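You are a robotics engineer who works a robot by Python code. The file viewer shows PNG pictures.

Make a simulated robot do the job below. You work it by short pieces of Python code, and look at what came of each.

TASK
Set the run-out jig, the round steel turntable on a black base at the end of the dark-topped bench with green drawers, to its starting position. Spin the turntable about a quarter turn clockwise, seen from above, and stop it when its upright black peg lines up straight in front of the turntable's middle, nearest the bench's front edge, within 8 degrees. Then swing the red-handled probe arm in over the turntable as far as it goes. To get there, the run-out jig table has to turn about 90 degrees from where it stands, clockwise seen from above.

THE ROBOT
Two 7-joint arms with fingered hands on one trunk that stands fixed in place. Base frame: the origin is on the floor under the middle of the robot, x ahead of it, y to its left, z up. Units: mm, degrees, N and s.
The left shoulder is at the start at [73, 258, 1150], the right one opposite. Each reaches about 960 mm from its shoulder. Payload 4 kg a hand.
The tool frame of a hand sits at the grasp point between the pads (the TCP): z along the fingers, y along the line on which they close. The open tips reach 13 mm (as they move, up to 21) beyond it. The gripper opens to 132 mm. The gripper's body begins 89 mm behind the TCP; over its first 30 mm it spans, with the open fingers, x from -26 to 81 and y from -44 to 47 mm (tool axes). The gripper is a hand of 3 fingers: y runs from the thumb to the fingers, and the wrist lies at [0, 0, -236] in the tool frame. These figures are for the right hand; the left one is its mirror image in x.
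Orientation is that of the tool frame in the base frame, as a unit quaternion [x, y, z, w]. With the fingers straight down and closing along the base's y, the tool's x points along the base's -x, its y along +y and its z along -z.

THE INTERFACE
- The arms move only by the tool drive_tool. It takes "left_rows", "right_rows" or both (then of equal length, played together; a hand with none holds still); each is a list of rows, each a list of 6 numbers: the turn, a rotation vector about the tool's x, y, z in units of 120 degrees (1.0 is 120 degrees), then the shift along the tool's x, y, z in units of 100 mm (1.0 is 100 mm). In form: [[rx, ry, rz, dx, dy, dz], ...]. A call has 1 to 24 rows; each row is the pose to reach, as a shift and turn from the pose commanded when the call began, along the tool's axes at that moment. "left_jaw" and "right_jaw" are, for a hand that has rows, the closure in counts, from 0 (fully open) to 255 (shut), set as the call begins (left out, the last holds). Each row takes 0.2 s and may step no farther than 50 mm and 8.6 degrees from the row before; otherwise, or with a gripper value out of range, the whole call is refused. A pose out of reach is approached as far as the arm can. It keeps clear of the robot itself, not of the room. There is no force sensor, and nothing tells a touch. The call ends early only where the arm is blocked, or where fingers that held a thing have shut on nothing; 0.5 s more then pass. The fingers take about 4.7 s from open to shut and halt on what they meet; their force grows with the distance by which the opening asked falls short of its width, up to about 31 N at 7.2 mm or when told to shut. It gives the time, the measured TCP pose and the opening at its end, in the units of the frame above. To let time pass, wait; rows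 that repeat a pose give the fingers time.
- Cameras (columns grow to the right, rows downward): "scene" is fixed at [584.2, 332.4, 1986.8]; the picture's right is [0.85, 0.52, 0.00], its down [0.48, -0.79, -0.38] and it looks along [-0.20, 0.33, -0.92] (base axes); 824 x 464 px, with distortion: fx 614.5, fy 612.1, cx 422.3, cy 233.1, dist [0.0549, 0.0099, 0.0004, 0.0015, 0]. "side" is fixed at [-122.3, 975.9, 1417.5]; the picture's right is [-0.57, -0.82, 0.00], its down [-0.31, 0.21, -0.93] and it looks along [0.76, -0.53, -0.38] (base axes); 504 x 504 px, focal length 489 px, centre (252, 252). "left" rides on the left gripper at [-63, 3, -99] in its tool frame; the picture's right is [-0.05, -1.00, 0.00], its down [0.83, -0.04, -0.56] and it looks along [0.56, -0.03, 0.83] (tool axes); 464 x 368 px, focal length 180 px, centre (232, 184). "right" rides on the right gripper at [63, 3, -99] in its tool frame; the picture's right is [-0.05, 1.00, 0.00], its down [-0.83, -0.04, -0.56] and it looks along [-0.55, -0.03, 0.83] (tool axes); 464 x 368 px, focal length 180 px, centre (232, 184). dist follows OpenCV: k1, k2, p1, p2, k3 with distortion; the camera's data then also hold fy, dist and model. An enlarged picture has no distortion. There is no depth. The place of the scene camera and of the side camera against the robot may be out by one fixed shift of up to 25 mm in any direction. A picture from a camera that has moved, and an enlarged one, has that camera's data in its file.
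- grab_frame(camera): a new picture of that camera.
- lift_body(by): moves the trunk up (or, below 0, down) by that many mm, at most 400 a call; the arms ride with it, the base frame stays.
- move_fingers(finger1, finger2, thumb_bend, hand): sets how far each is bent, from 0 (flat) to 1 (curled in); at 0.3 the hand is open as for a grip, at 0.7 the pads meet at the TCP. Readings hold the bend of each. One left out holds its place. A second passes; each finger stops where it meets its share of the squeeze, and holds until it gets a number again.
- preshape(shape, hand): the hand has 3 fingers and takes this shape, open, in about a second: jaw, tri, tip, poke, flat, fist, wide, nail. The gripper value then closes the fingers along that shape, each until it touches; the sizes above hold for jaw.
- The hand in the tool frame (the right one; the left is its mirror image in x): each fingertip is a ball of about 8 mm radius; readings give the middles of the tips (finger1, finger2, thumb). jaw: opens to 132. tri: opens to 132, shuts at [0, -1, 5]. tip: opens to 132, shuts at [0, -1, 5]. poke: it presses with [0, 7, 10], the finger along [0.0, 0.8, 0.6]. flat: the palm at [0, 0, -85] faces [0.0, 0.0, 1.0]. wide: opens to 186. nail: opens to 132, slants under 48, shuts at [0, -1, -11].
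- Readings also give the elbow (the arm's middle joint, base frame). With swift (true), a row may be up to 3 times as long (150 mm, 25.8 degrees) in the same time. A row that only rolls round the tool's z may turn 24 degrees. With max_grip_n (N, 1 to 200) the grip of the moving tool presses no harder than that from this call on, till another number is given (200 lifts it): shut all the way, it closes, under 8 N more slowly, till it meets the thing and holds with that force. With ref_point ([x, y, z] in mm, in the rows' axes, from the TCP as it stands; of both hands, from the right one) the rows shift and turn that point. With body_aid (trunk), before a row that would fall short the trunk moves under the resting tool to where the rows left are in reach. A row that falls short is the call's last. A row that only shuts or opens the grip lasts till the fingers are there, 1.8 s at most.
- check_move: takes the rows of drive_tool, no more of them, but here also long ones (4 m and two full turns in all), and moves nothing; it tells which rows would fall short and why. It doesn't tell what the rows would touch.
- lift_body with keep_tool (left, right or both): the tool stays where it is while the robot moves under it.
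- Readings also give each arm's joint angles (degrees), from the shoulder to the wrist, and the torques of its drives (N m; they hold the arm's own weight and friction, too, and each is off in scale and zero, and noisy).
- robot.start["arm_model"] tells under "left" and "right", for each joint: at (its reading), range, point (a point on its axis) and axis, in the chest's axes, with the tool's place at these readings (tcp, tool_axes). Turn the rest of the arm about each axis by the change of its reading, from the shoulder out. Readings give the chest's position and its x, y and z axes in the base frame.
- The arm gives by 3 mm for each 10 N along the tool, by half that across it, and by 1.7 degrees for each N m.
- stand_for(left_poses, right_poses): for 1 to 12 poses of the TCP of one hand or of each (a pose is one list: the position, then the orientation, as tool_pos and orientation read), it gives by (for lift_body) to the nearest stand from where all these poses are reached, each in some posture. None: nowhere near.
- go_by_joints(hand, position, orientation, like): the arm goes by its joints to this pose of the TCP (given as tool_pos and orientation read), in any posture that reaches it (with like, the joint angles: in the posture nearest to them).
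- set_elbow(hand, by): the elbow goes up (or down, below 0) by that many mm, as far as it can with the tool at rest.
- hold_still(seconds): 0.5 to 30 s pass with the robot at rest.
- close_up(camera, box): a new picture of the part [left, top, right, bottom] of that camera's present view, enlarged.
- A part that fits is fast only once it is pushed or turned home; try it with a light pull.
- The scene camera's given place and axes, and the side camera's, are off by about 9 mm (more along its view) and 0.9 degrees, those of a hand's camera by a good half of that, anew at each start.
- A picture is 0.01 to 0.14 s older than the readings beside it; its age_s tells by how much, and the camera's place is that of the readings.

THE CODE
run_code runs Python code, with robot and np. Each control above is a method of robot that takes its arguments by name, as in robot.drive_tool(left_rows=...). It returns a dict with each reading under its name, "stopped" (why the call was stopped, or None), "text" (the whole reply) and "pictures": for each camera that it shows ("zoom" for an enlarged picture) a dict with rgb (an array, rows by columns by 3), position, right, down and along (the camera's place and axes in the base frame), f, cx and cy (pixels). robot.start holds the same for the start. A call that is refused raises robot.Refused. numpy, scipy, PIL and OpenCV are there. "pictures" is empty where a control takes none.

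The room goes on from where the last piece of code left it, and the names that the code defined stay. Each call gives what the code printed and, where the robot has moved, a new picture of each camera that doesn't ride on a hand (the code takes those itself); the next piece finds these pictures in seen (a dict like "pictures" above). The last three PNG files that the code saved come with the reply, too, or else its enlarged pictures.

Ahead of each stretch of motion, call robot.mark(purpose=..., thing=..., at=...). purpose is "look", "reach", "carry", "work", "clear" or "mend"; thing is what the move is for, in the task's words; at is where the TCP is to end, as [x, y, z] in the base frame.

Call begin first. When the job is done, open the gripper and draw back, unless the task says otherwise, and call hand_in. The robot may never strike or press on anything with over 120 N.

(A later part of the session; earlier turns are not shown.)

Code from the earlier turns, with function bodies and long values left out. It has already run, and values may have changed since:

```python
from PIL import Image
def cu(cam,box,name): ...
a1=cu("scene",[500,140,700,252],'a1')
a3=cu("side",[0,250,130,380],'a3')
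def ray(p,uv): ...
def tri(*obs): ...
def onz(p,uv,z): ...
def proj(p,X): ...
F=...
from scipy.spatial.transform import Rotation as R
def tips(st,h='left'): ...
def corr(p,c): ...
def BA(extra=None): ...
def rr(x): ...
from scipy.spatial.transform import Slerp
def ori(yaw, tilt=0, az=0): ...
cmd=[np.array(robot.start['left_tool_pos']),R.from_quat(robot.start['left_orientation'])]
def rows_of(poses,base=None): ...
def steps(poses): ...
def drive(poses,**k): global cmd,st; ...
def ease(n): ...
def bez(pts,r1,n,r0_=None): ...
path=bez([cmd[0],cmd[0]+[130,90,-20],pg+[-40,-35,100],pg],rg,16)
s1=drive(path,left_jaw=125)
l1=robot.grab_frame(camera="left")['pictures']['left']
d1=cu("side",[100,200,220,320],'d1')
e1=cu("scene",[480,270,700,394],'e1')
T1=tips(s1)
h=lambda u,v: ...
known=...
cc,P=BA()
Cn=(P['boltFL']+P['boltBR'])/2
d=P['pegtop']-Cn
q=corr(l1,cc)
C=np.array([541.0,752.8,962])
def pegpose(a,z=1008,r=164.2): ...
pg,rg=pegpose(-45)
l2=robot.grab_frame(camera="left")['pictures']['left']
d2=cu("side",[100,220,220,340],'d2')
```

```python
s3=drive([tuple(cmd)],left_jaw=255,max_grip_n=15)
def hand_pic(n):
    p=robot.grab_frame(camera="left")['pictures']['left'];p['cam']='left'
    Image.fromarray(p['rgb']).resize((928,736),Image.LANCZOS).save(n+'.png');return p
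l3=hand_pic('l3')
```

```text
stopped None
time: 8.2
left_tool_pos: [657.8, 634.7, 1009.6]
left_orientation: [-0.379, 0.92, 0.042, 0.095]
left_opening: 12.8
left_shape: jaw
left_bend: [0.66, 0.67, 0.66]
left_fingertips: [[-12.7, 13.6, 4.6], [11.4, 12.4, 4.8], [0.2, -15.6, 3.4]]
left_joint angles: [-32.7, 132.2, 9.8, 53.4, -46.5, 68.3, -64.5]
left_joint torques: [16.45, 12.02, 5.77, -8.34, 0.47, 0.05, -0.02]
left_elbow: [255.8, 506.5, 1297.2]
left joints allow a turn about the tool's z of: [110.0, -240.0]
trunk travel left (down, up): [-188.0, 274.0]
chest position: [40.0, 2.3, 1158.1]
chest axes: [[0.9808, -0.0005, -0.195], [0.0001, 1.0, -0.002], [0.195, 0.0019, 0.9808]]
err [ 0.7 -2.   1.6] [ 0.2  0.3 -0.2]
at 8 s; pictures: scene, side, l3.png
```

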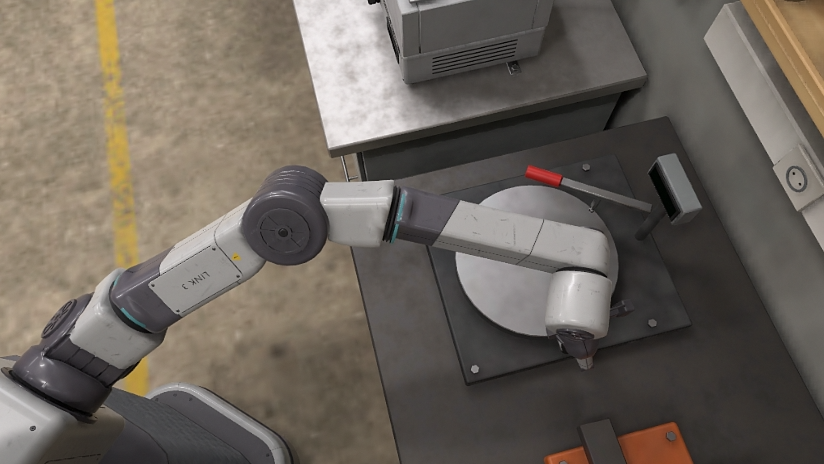

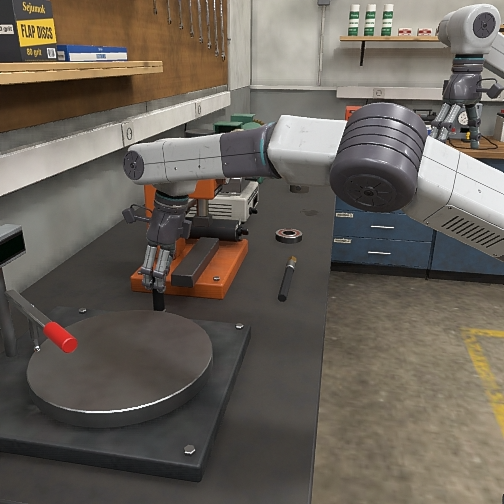

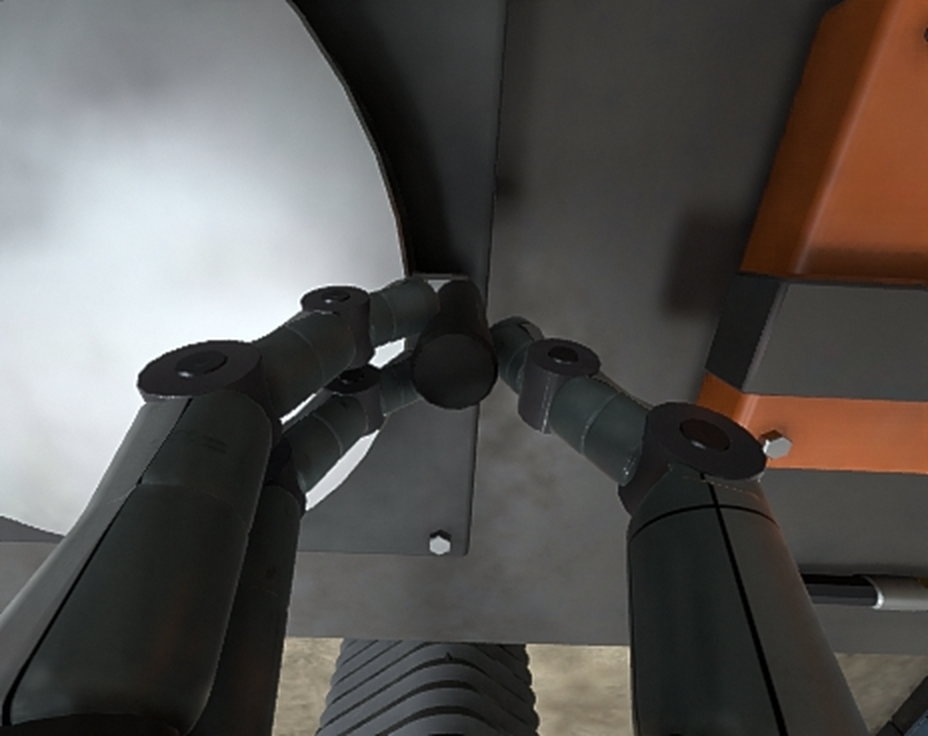

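```python
arc=[pegpose(-45-90*s) for s in ease(24)]
print(steps(arc),robot.check_move(left_rows=rows_of(arc))['text'])
robot.mark(purpose="work",thing="turntable of the run-out jig, by its black peg",at=[float(v) for v in arc[-1][0]])
s4=drive(arc)
l4=hand_pic('l4')
d4=cu("side",[0,210,290,500],'d4');d4['cam']='side'
e4=cu("scene",[380,150,720,390],'e4');e4['cam']='scene'
```

```text
(np.float64(16.076553590318223), np.float64(5.611979166666658)) every row is in reach
left fingertips at the last pose, as now bent (base frame): [[443.0, 636.0, 1007.0], [426.0, 652.0, 1002.0], [413.0, 623.0, 1006.0]]
stopped None
time: 13.3
left_tool_pos: [424.9, 634.9, 1009.6]
left_orientation: [0.378, 0.92, -0.041, 0.097]
left_opening: 11.5
left_shape: jaw
left_bend: [0.67, 0.68, 0.66]
left_fingertips: [[-12.7, 13.6, 4.6], [11.1, 12.0, 5.3], [0.2, -15.6, 3.4]]
left_joint angles: [46.7, 114.4, -45.6, 87.8, -58.9, 78.6, -155.8]
left_joint torques: [4.78, 17.11, 9.4, -4.87, 0.75, -0.11, -0.12]
left_elbow: [20.3, 576.7, 1259.2]
left joints allow a turn about the tool's z of: [20.0, -360.0]
trunk travel left (down, up): [-188.0, 274.0]
chest position: [38.6, 3.6, 1158.4]
chest axes: [[0.9811, -0.0004, -0.1936], [0.0, 1.0, -0.0021], [0.1936, 0.0021, 0.9811]]
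err [ 0.  -1.8  1.6] [-0.1  0.   0.3]
at 13 s; pictures: scene, side, l4.png, d4.png, e4.png
```

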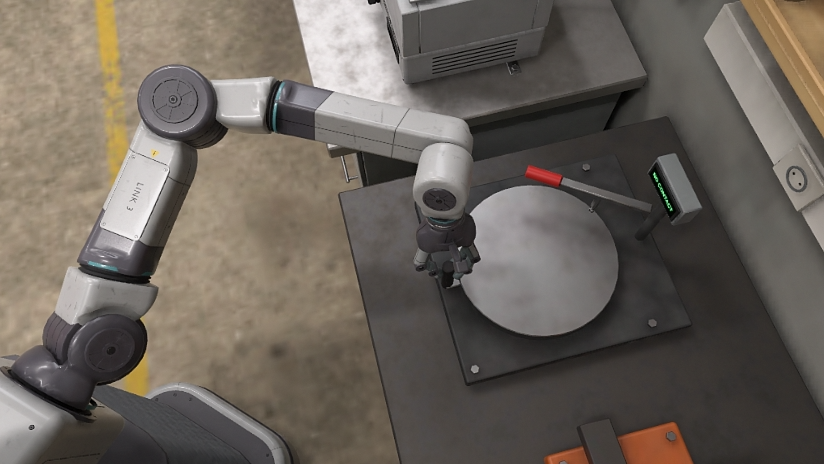

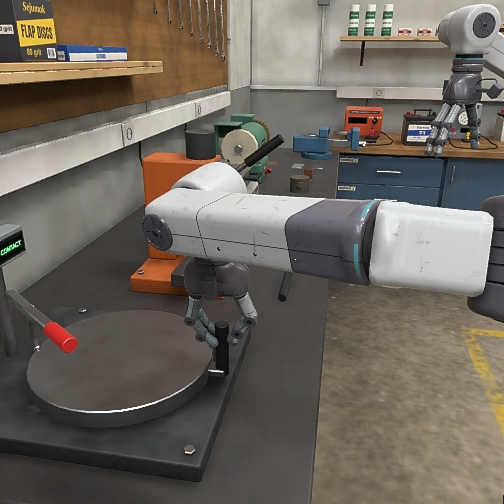

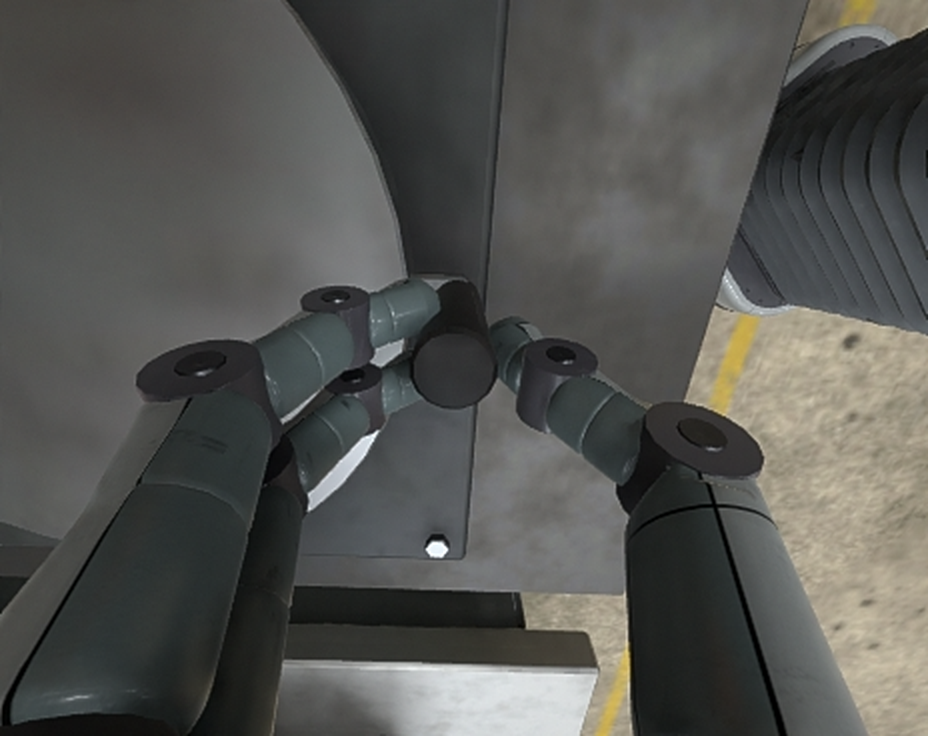

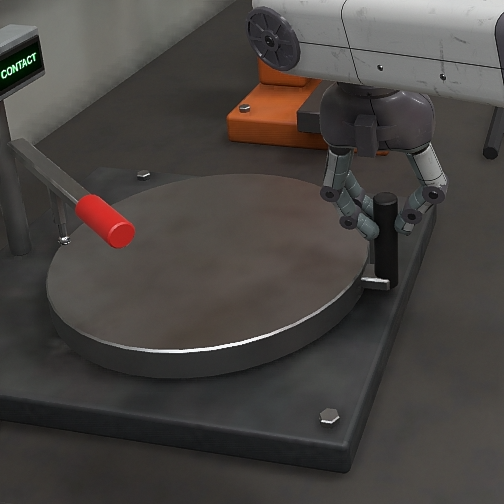

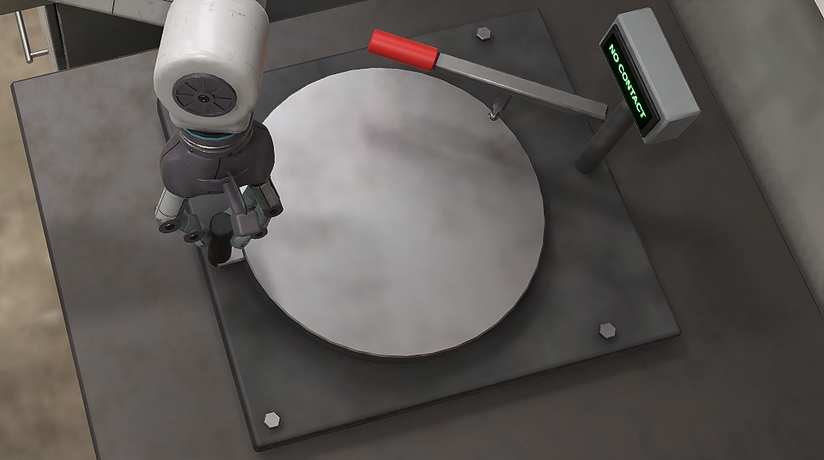

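```python
X,e=tri((corr(e4,cc),(221,224)),(corr(d4,cc),(385,198)),(corr(l4,cc),h(454,370)))
d=X-C;ang=np.degrees(np.arctan2(d[1],d[0]));print(X,e,ang,np.hypot(*d[:2]))
if abs(ang+135)<2:
    robot.mark(purpose="clear",thing="upright black peg of the turntable",at=[float(v) for v in cmd[0]])
    s5=drive([tuple(cmd)],left_jaw=135)
    l5=hand_pic('l5')
A1,A3=corr(a1,cc),corr(a3,cc)
print('red inner end',onz(A1,(255,168),1051.7),onz(A1,(120,128),1051.7), 'bar top',[onz(A1,uv,1057.7) for uv in [(266,154),(624,264),(619,290),(257,179)]])
print('post base',onz(A1,(579,388),931),onz(A3,(46,405),931))
```

```text
[ 425.8  634.8 1030.8] [1.3 0.2 1.4] -134.32597724527386 164.90685806678155
stopped None
time: 14.9
left_tool_pos: [425.1, 635.2, 1009.7]
left_orientation: [0.378, 0.92, -0.041, 0.097]
left_opening: 61.5
left_shape: jaw
left_bend: [0.51, 0.51, 0.51]
left_fingertips: [[-12.0, 39.8, 5.6], [12.1, 38.6, 5.3], [0.2, -40.7, 3.3]]
left_joint angles: [46.7, 114.3, -45.5, 87.7, -58.9, 78.7, -155.8]
left_joint torques: [4.62, 17.15, 9.45, -4.37, 0.92, 0.09, -0.02]
left_elbow: [20.3, 576.7, 1259.2]
left joints allow a turn about the tool's z of: [20.0, -360.0]
trunk travel left (down, up): [-188.0, 274.0]
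chest position: [38.7, 3.9, 1158.4]
chest axes: [[0.9811, -0.0005, -0.1936], [0.0, 1.0, -0.0023], [0.1936, 0.0023, 0.9811]]
err [ 0.2 -1.5  1.7] [-0.1  0.   0.3]
red inner end [ 516.2  859.7 1051.7] [ 458.9  848.2 1051.7] bar top [array([ 517.6,  864.5, 1057.7]), array([ 665.6,  892.3, 1057.7]), array([ 668.3,  880.4, 1057.7]), array([ 519.4,  852. , 1057.7])]
post base [685.2 901.4 931. ] [687.2 898.6 931. ]
at 15 s; pictures: scene, side, l5.png
```

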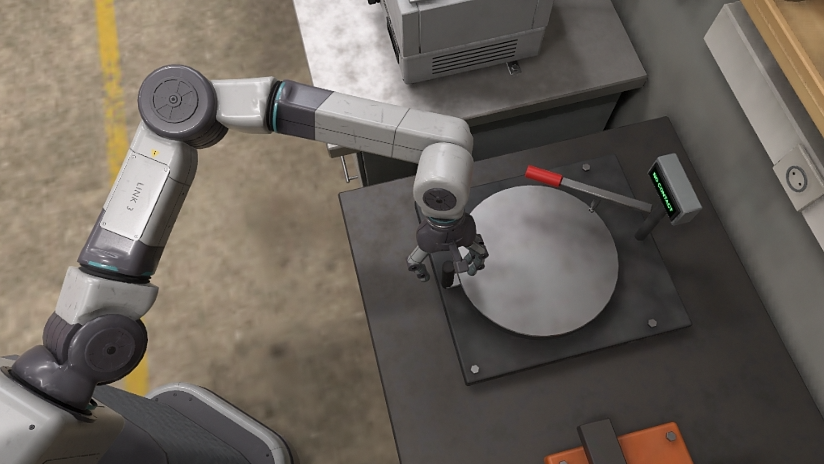

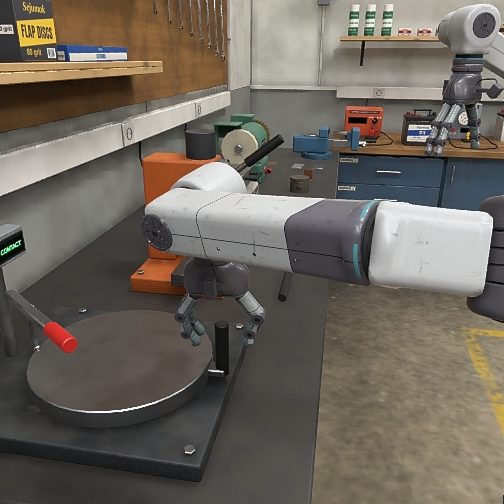

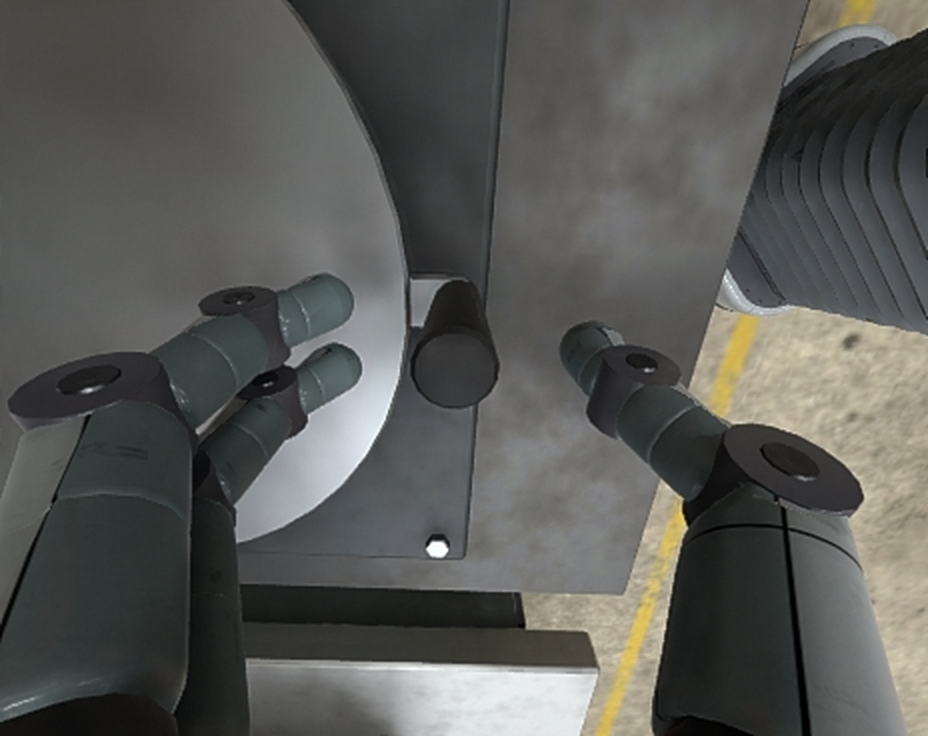

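```python
PV=np.array([676.,888.]);RH=192.;off=np.array([0,1.6,-1.6])
def hpose(a,z=1055.):
    return np.r_[PV-RH*np.array([np.cos(np.radians(a)),np.sin(np.radians(a))]),z]+off,ori(a,20,a)
ph,rh=hpose(10.5)
p0=cmd[0].copy()
path=bez([p0,p0+[0,0,90],p0+[0,0,150],ph+[-20,-5,105],ph+[-15,-3,60],ph],rh,20)
# turn the hand only while it is above peg and handle
sl=Slerp([0,1],R.concatenate([cmd[1],rh]))
w=np.clip((np.arange(1,21)-4)/12.5,0,1);w=w*w*(3-2*w)
path=[(p,sl(x)) for (p,_),x in zip(path,w)]
for (p,r),x in zip(path,w): print(p,round(x,2))
print(steps(path),robot.check_move(left_rows=rows_of(path))['text'])
```

```text
[ 424.9  636.7 1010.6] 0.0
[ 424.9  636.7 1017.9] 0.0
[ 424.9  636.9 1029.6] 0.0
[ 425.1  637.9 1044.9] 0.0
[ 425.8  641.1 1063.1] 0.02
[ 427.3  648.4 1082.9] 0.07
[ 430.   662.1 1101.5] 0.15
[ 434.1  681.6 1116.3] 0.24
[ 439.   704.9 1126.5] 0.35
[ 444.5  730.2 1132.3] 0.47
[ 450.3  756.  1134.3] 0.59
[ 456.2  781.2 1132.6] 0.7
[ 462.2  804.7 1127.1] 0.81
[ 468.1  825.1 1117.6] 0.9
[ 473.7  840.5 1104.2] 0.96
[ 478.4  849.2 1088.7] 1.0
[ 482.1  852.9 1074.3] 1.0
[ 484.9  854.1 1063. ] 1.0
[ 486.6  854.5 1055.9] 1.0
[ 487.2  854.6 1053.4] 1.0
(np.float64(26.499997157135386), np.float64(6.698288649823787)) every row is in reach
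left fingertips at the last pose, as now bent (base frame): [[492.0, 894.0, 1055.0], [469.0, 890.0, 1047.0], [495.0, 814.0, 1052.0]]
at 15 s; pictures: scene, side
```

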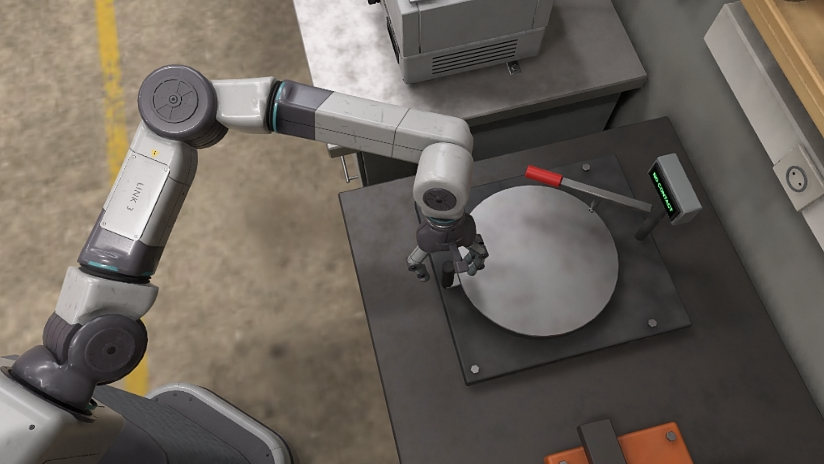

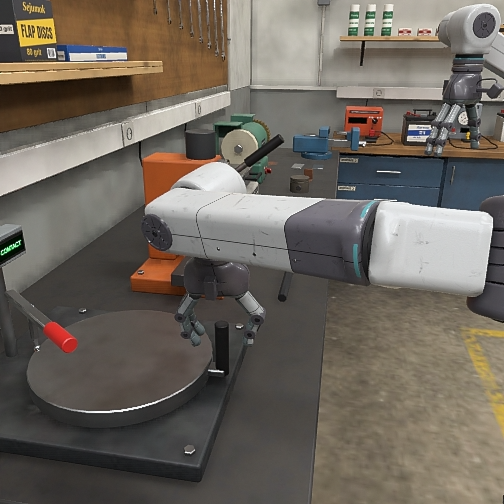

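```python
robot.mark(purpose="reach",thing="red handle of the probe arm",at=[float(v) for v in ph])
s6=drive(path)
l6=hand_pic('l6')
d6=cu("side",[0,250,150,400],'d6');d6['cam']='side'
e6=cu("scene",[480,110,720,250],'e6');e6['cam']='scene'
```

```text
stopped None
time: 20.1
left_tool_pos: [485.6, 852.6, 1054.6]
left_orientation: [-0.089, 0.981, 0.016, 0.173]
left_opening: 61.7
left_shape: jaw
left_bend: [0.51, 0.51, 0.51]
left_fingertips: [[-12.0, 39.8, 5.6], [12.1, 38.6, 5.3], [0.2, -40.7, 3.3]]
left_joint angles: [-2.2, 109.0, -7.7, 40.5, -49.3, 75.0, -129.7]
left_joint torques: [7.63, 23.22, 6.26, -5.64, 0.95, -0.17, -0.02]
left_elbow: [127.0, 582.4, 1249.0]
left joints allow a turn about the tool's z of: [40.0, -320.0]
trunk travel left (down, up): [-188.0, 274.0]
chest position: [38.2, 2.3, 1157.9]
chest axes: [[0.981, -0.0005, -0.194], [0.0, 1.0, -0.0027], [0.194, 0.0026, 0.981]]
err [-1.6 -2.   1.2] [ 0.   0.  -0.1]
at 20 s; pictures: scene, side, l6.png, d6.png, e6.png
```

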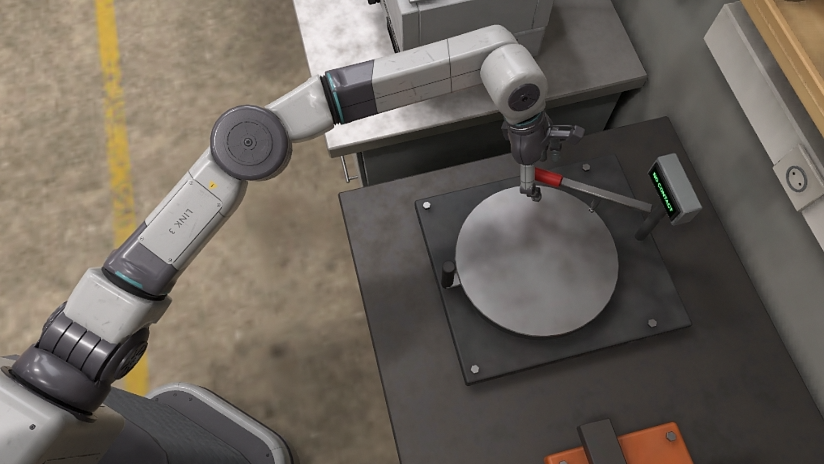

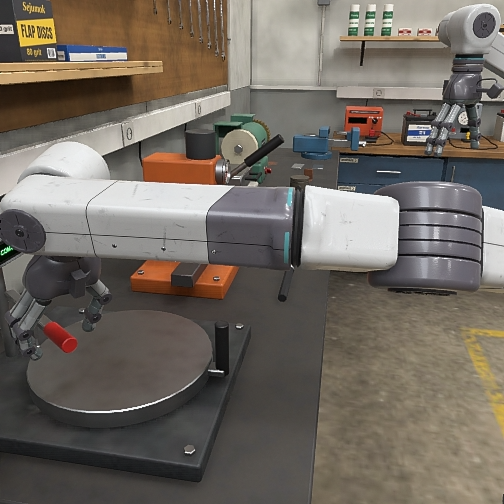

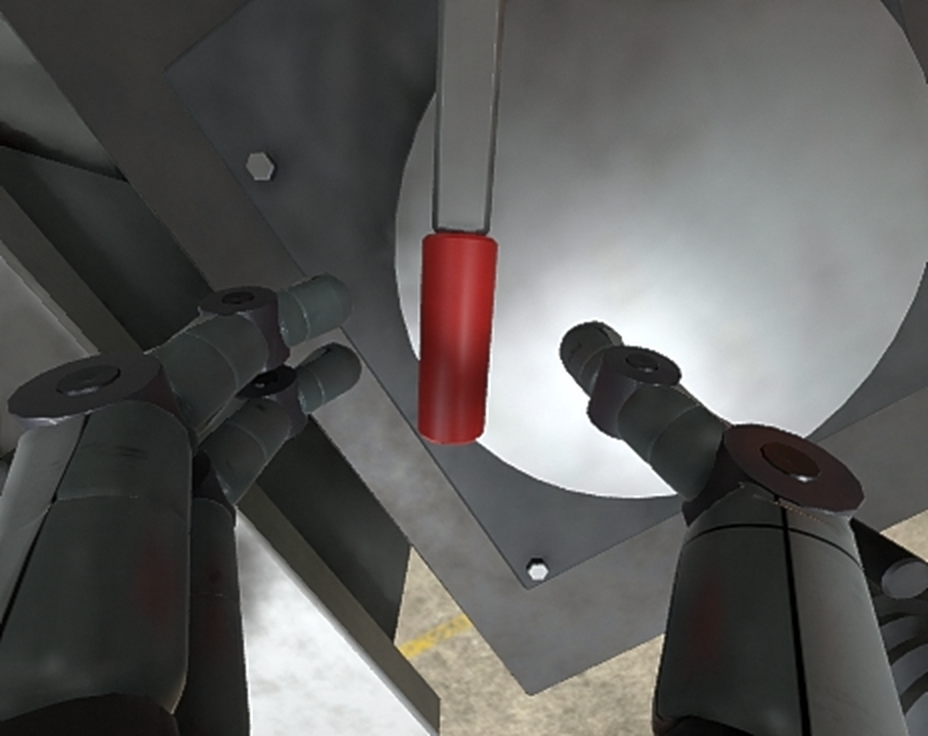

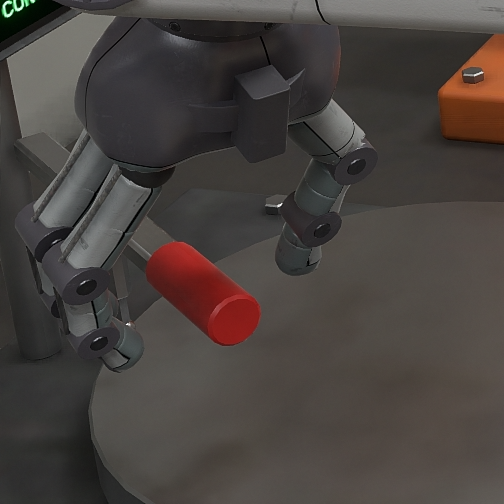

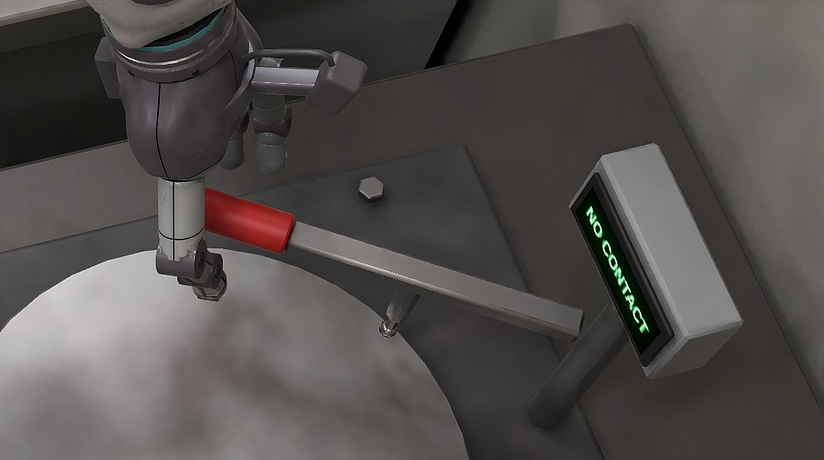

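```python
s7=drive([tuple(cmd)],left_jaw=255,max_grip_n=10)
l7=hand_pic('l7')
acur=10.5
def swing(a1,n):
    global acur
    ps=[hpose(acur+(a1-acur)*s) for s in ease(n)]
    robot.mark(purpose="work",thing="red-handled probe arm",at=[float(v) for v in ps[-1][0]])
    s=drive(ps);acur=a1;return s
if 14<s7['left_opening']<24:
    s8=swing(28,7)
    l8=hand_pic('l8')
    e8=cu("scene",[480,130,720,270],'e8');e8['cam']='scene'
```

```text
stopped None
time: 22.4
left_tool_pos: [485.8, 852.9, 1054.1]
left_orientation: [-0.088, 0.981, 0.015, 0.172]
left_opening: 18.5
left_shape: jaw
left_bend: [0.65, 0.65, 0.65]
left_fingertips: [[-11.8, 16.8, 5.4], [12.3, 17.8, 4.9], [0.0, -16.4, 3.9]]
left_joint angles: [-2.2, 109.0, -7.6, 40.5, -49.3, 75.0, -129.7]
left_joint torques: [8.27, 23.1, 6.4, -5.87, 0.99, -0.17, -0.01]
left_elbow: [128.0, 583.4, 1248.0]
left joints allow a turn about the tool's z of: [40.0, -320.0]
trunk travel left (down, up): [-188.0, 274.0]
chest position: [38.4, 2.5, 1157.9]
chest axes: [[0.981, -0.0006, -0.1942], [0.0, 1.0, -0.0029], [0.1942, 0.0028, 0.981]]
err [-1.4 -1.7  0.7] [-0.1  0.1 -0.3]
stopped None
time: 24.5
left_tool_pos: [504.7, 797.9, 1053.6]
left_orientation: [-0.236, 0.956, 0.042, 0.169]
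left_opening: 18.7
left_shape: jaw
left_bend: [0.65, 0.65, 0.65]
left_fingertips: [[-11.8, 16.8, 5.4], [12.3, 17.8, 4.9], [0.0, -16.4, 3.9]]
left_joint angles: [11.6, 113.8, -18.8, 59.8, -58.0, 67.4, -97.7]
left_joint torques: [8.18, 23.2, 9.39, -7.19, 0.98, -0.47, -0.1]
left_elbow: [99.8, 573.6, 1278.9]
left joints allow a turn about the tool's z of: [70.0, -300.0]
trunk travel left (down, up): [-188.0, 274.0]
chest position: [38.4, 2.4, 1157.9]
chest axes: [[0.981, -0.0006, -0.1941], [0.0001, 1.0, -0.0027], [0.1941, 0.0027, 0.981]]
err [-1.8 -1.6  0.2] [ 0.1 -0.  -0.3]
at 25 s; pictures: scene, side, l7.png, l8.png, e8.png
```

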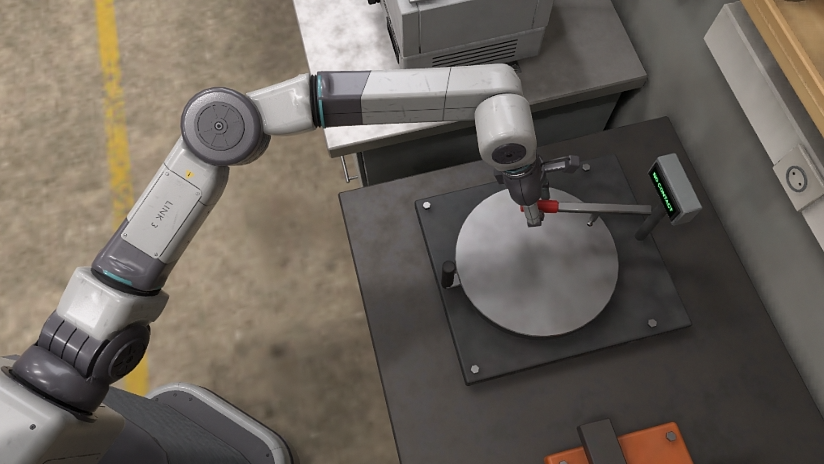

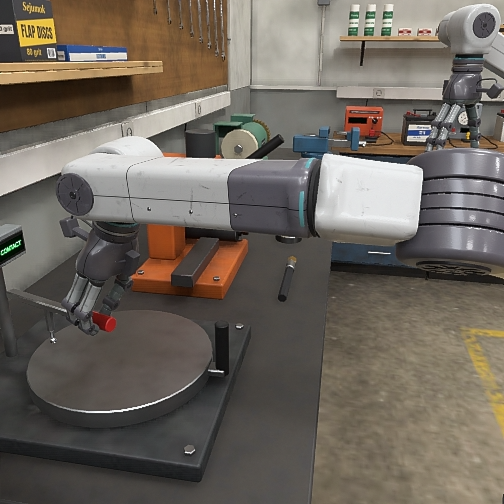

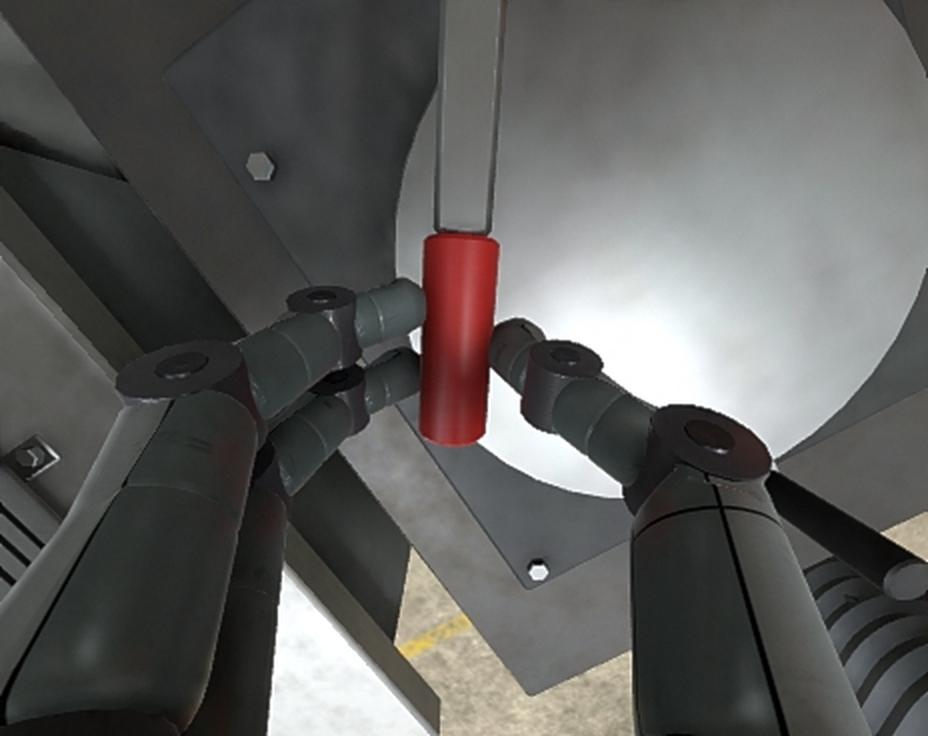

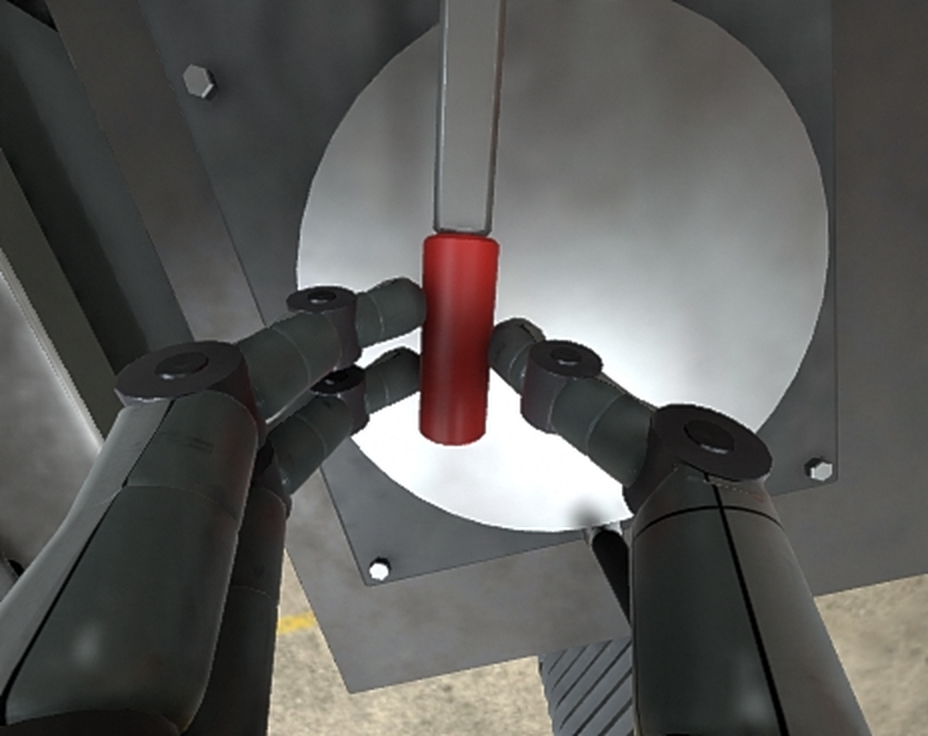

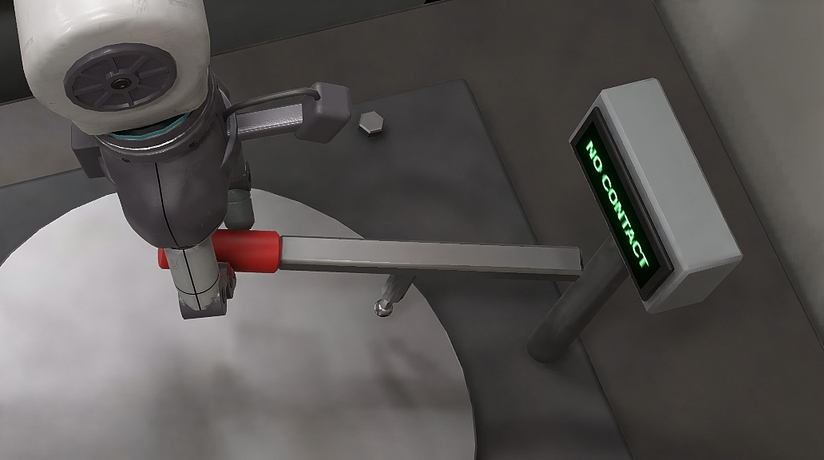

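```python
def redx(p):
    a=p['rgb'].astype(int);m=(a[...,0]>1.8*a[...,1])&(a[...,0]>70);m[:100]=0;m[240:]=0;m[:,:170]=0;m[:,290:]=0
    v,u=np.nonzero(m);return u.mean(),v.mean()
def lag(s):
    return cmd[1].inv().apply(np.array(s['left_tool_pos'])-cmd[0])[1]
lag0=lag(s8);rx0=redx(l8);print(lag0,rx0,redx(l7))
for a,n in ((35,3),(41,3),(46,4)):
    s9=swing(a,n);l9=hand_pic('l9')
    print('>>',a,lag(s9)-lag0,redx(l9))
    if s9['stopped'] or lag(s9)-lag0>1.3 or abs(redx(l9)[0]-rx0[0])>1.5: break
e9=cu("scene",[420,130,720,340],'e9');e9['cam']='scene'
```

```text
-0.5458155599405791 (np.float64(228.6755905511811), np.float64(166.43118110236222)) (np.float64(228.7931138628813), np.float64(166.8124433705829))
stopped None
time: 25.4
left_tool_pos: [517.3, 778.0, 1054.8]
left_orientation: [-0.295, 0.94, 0.053, 0.163]
left_opening: 18.7
left_shape: jaw
left_bend: [0.65, 0.64, 0.65]
left_fingertips: [[-11.8, 16.8, 5.4], [12.3, 17.8, 4.9], [0.0, -16.4, 3.9]]
left_joint angles: [8.5, 116.9, -17.8, 63.2, -58.2, 65.6, -86.6]
left_joint torques: [8.83, 22.47, 8.97, -7.42, 1.04, -0.59, -0.04]
left_elbow: [112.6, 564.0, 1296.6]
left joints allow a turn about the tool's z of: [90.0, -290.0]
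trunk travel left (down, up): [-188.0, 274.0]
chest position: [38.6, 2.0, 1157.9]
chest axes: [[0.9809, -0.0004, -0.1943], [-0.0001, 1.0, -0.0024], [0.1943, 0.0024, 0.9809]]
err [-1.4 -1.5  1.4] [ 0.   0.3 -0.1]
>> 35 0.15502786620008357 (np.float64(228.08784634760704), np.float64(166.4168765743073))
stopped None
time: 26.4
left_tool_pos: [530.0, 762.5, 1054.8]
left_orientation: [-0.345, 0.922, 0.063, 0.162]
left_opening: 18.7
left_shape: jaw
left_bend: [0.65, 0.64, 0.65]
left_fingertips: [[-11.8, 16.8, 5.4], [12.3, 17.8, 4.9], [0.0, -16.4, 3.9]]
left_joint angles: [4.7, 119.8, -16.1, 65.3, -58.1, 64.1, -77.0]
left_joint torques: [9.82, 22.23, 9.05, -7.77, 0.94, -0.8, -0.04]
left_elbow: [120.9, 557.4, 1309.2]
left joints allow a turn about the tool's z of: [90.0, -270.0]
trunk travel left (down, up): [-188.0, 274.0]
chest position: [38.5, 2.0, 1157.9]
chest axes: [[0.981, -0.0004, -0.1942], [-0.0001, 1.0, -0.0024], [0.1942, 0.0024, 0.981]]
err [-1.1 -1.1  1.4] [0.2 0.1 0.1]
>> 41 0.4068461462403462 (np.float64(227.83018283235202), np.float64(166.8816237991943))
stopped None
time: 27.4
left_tool_pos: [540.8, 752.2, 1055.6]
left_orientation: [-0.383, 0.907, 0.067, 0.159]
left_opening: 19.0
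left_shape: jaw
left_bend: [0.65, 0.64, 0.65]
left_fingertips: [[-11.8, 16.8, 5.4], [11.9, 18.4, 5.4], [-0.1, -16.1, 3.5]]
left_joint angles: [0.8, 122.1, -14.3, 65.7, -57.2, 63.6, -70.2]
left_joint torques: [10.54, 21.69, 9.39, -8.0, 1.23, -0.89, 0.0]
left_elbow: [133.9, 551.5, 1317.6]
left joints allow a turn about the tool's z of: [100.0, -260.0]
trunk travel left (down, up): [-188.0, 274.0]
chest position: [38.1, 2.3, 1157.9]
chest axes: [[0.981, -0.0002, -0.1938], [-0.0003, 1.0, -0.0027], [0.1938, 0.0027, 0.981]]
err [-1.8  0.7  2.2] [-0.1  0.1 -0.2]
>> 46 2.3544964646599915 (np.float64(227.1800562675836), np.float64(166.99155986245702))
at 27 s; pictures: scene, side, l9.png, e9.png
```

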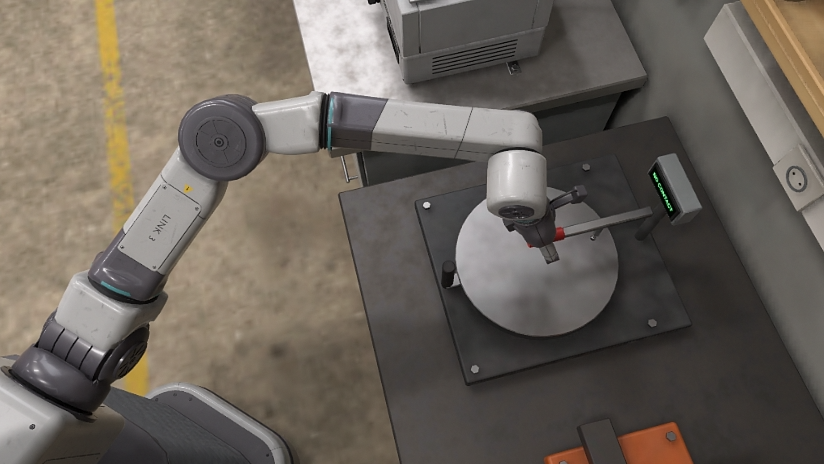

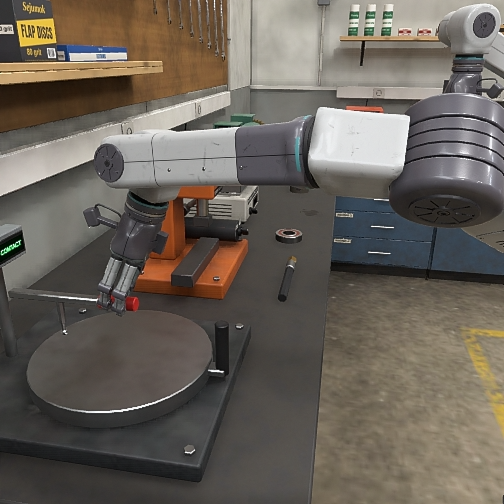

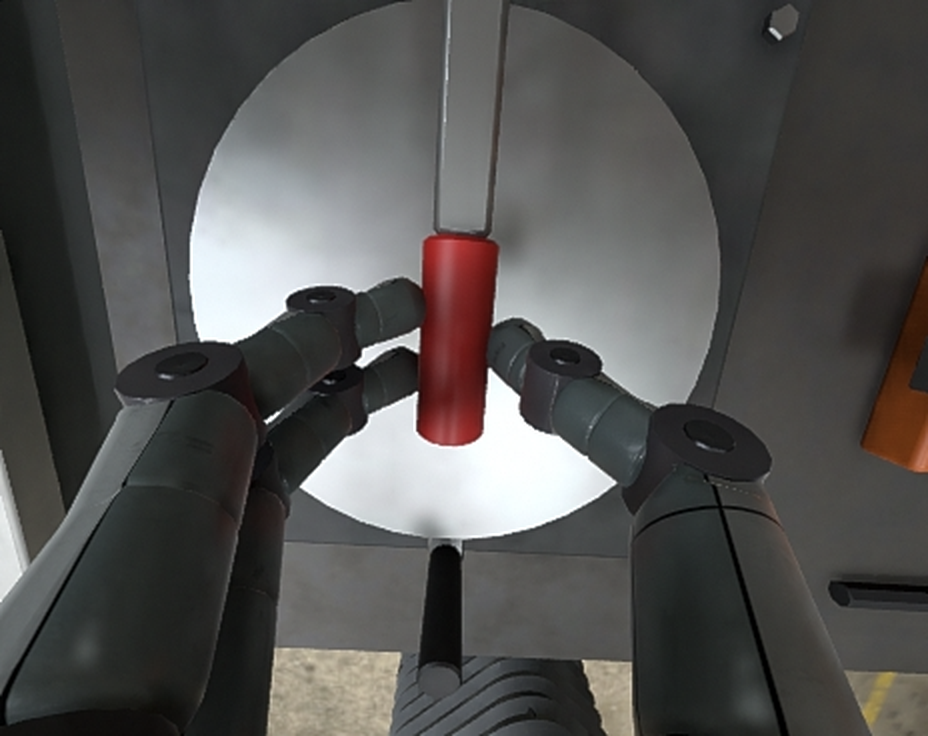

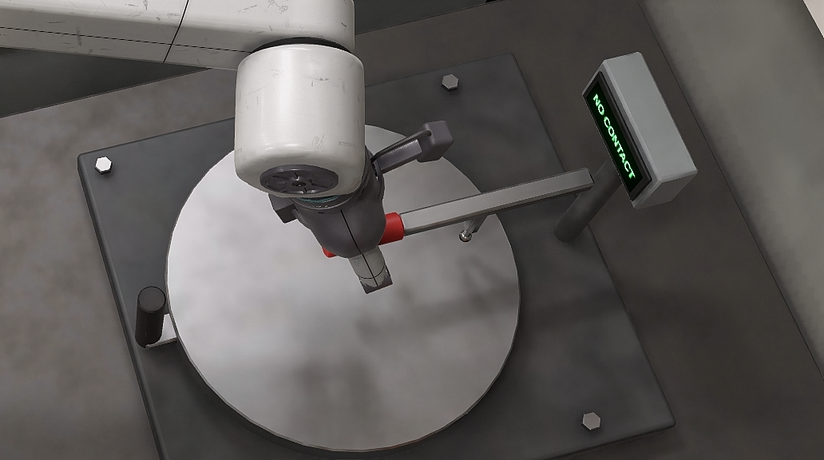

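```python
g9=cu("scene",[560,190,670,252],'g9')
s10=swing(48,2);l10=hand_pic('l10')
print('>>',lag(s10)-lag0,redx(l10))
g10=cu("scene",[560,190,670,252],'g10')
```

```text
stopped None
time: 28.4
left_tool_pos: [543.7, 749.4, 1054.4]
left_orientation: [-0.401, 0.899, 0.075, 0.158]
left_opening: 18.6
left_shape: jaw
left_bend: [0.63, 0.62, 0.66]
left_fingertips: [[-11.8, 18.4, 5.2], [12.4, 21.3, 5.9], [0.2, -13.6, 3.4]]
left_joint angles: [-0.7, 123.3, -13.8, 65.9, -57.1, 63.3, -67.2]
left_joint torques: [10.51, 20.63, 11.93, -4.62, 2.98, -1.26, -0.04]
left_elbow: [139.8, 543.9, 1321.2]
left joints allow a turn about the tool's z of: [100.0, -260.0]
trunk travel left (down, up): [-188.0, 274.0]
chest position: [37.4, 3.7, 1157.6]
chest axes: [[0.9812, -0.0001, -0.1927], [-0.0006, 1.0, -0.0034], [0.1927, 0.0035, 0.9812]]
err [-3.8  2.5  1. ] [0.4 0.3 0.2]
>> 5.051764959087863 (np.float64(222.18455207344095), np.float64(166.36942070275404))
at 28 s; pictures: scene, side, g9.png, l10.png, g10.png
```

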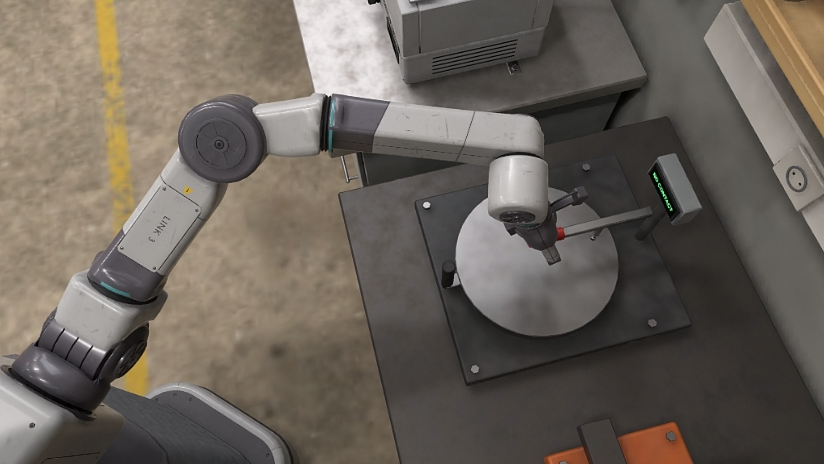

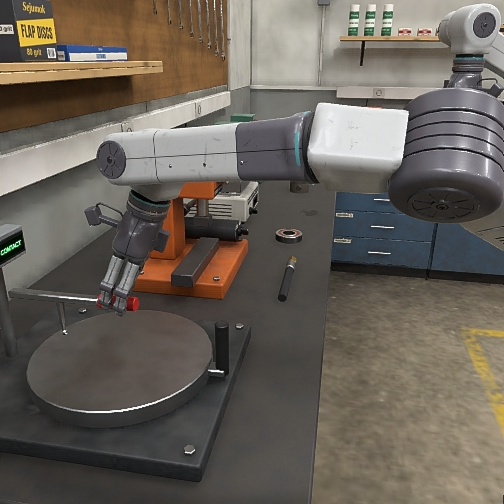

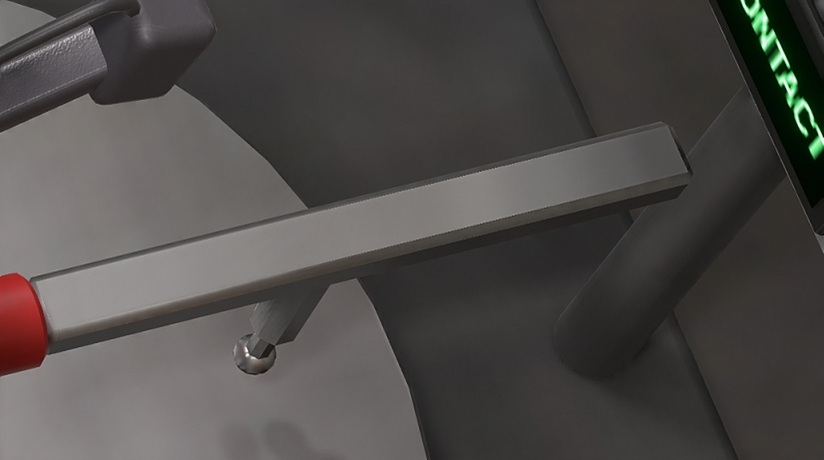

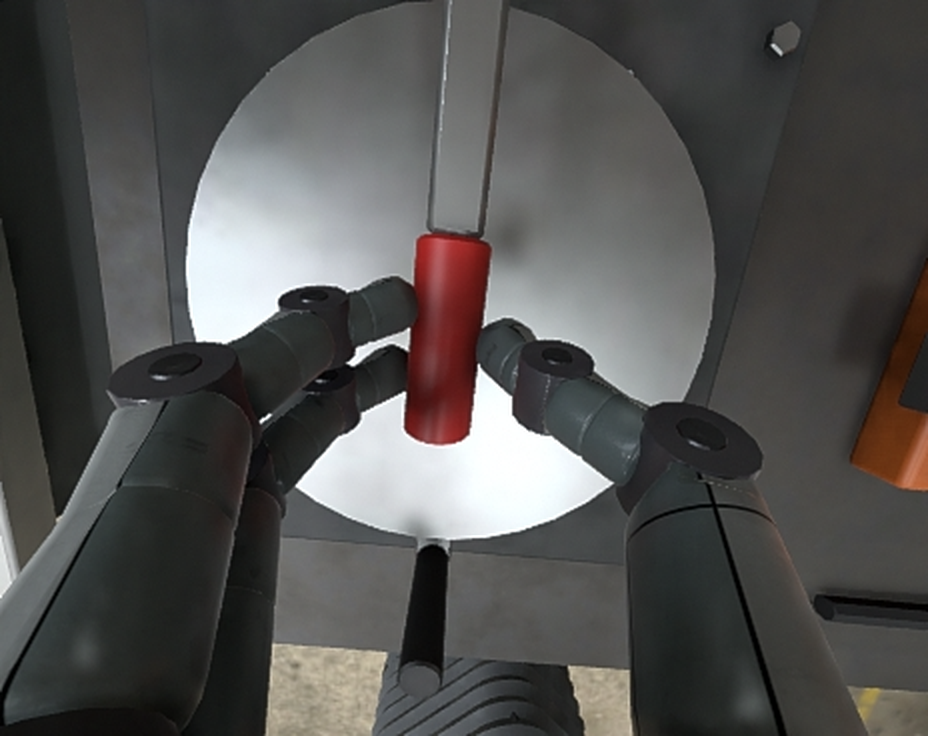

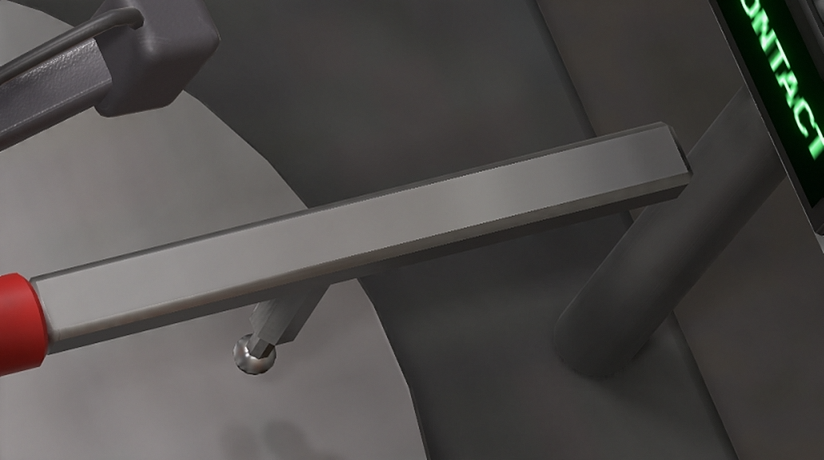

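```python
p0=cmd[0].copy();zt=cmd[1].apply([0,0,1])
pe=np.array([400.,580.,1210.])
robot.mark(purpose="clear",thing="red-handled probe arm",at=[float(v) for v in pe])
path=bez([p0,p0-zt*70,p0-zt*130,pe],ori(35,15,45),13)
print(steps(path));ck=robot.check_move(left_rows=rows_of(path))['text'];print(ck)
s11=drive([tuple(cmd)],left_jaw=120)
if s11['left_opening']>58 and 'every row' in ck:
    s12=drive(path,left_jaw=0)
g12=cu("scene",[560,190,670,252],'g12')
e12=cu("scene",[380,150,720,390],'e12');e12['cam']='scene'
d12=cu("side",[0,210,290,500],'d12');d12['cam']='side'
```

```text
(np.float64(33.35798379233704), np.float64(1.5922094521110552))
every row is in reach
left fingertips at the last pose, as now bent (base frame): [[398.0, 601.0, 1211.0], [378.0, 590.0, 1204.0], [407.0, 567.0, 1208.0]]
stopped None
time: 30.4
left_tool_pos: [546.2, 745.0, 1056.8]
left_orientation: [-0.4, 0.899, 0.071, 0.16]
left_opening: 69.9
left_shape: jaw
left_bend: [0.48, 0.49, 0.49]
left_fingertips: [[-12.1, 44.8, 5.4], [12.2, 42.5, 5.9], [-0.1, -44.3, 3.4]]
left_joint angles: [-0.6, 123.2, -13.6, 65.9, -56.9, 63.3, -67.3]
left_joint torques: [10.37, 19.37, 6.92, -7.56, 0.66, -0.16, -0.04]
left_elbow: [138.2, 547.9, 1320.4]
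left joints allow a turn about the tool's z of: [100.0, -260.0]
trunk travel left (down, up): [-188.0, 274.0]
chest position: [38.8, 2.1, 1157.3]
chest axes: [[0.981, -0.0004, -0.1942], [0.0, 1.0, -0.0023], [0.1942, 0.0022, 0.981]]
err [-1.3 -1.9  3.4] [ 0.1 -0.1 -0. ]
stopped None
time: 33.6
left_tool_pos: [398.3, 578.6, 1213.9]
left_orientation: [-0.301, 0.944, 0.061, 0.117]
left_opening: 131.5
left_shape: jaw
left_bend: [0.3, 0.3, 0.3]
left_fingertips: [[-12.6, 74.0, 5.5], [11.1, 74.4, 4.4], [-0.2, -75.1, 4.2]]
left_joint angles: [41.5, 133.1, -19.7, 95.8, -60.1, 89.1, -64.7]
left_joint torques: [2.65, 13.48, 7.66, -7.1, 0.59, -0.04, -0.11]
left_elbow: [-15.4, 511.3, 1356.1]
left joints allow a turn about the tool's z of: [110.0, -240.0]
trunk travel left (down, up): [-188.0, 274.0]
chest position: [37.8, 1.6, 1158.0]
chest axes: [[0.9809, -0.0003, -0.1944], [0.0, 1.0, -0.0019], [0.1944, 0.0018, 0.9809]]
err [-1.7 -1.4  3.9] [ 0.1 -0.1  0.4]
at 34 s; pictures: scene, side, g12.png, e12.png, d12.png
```

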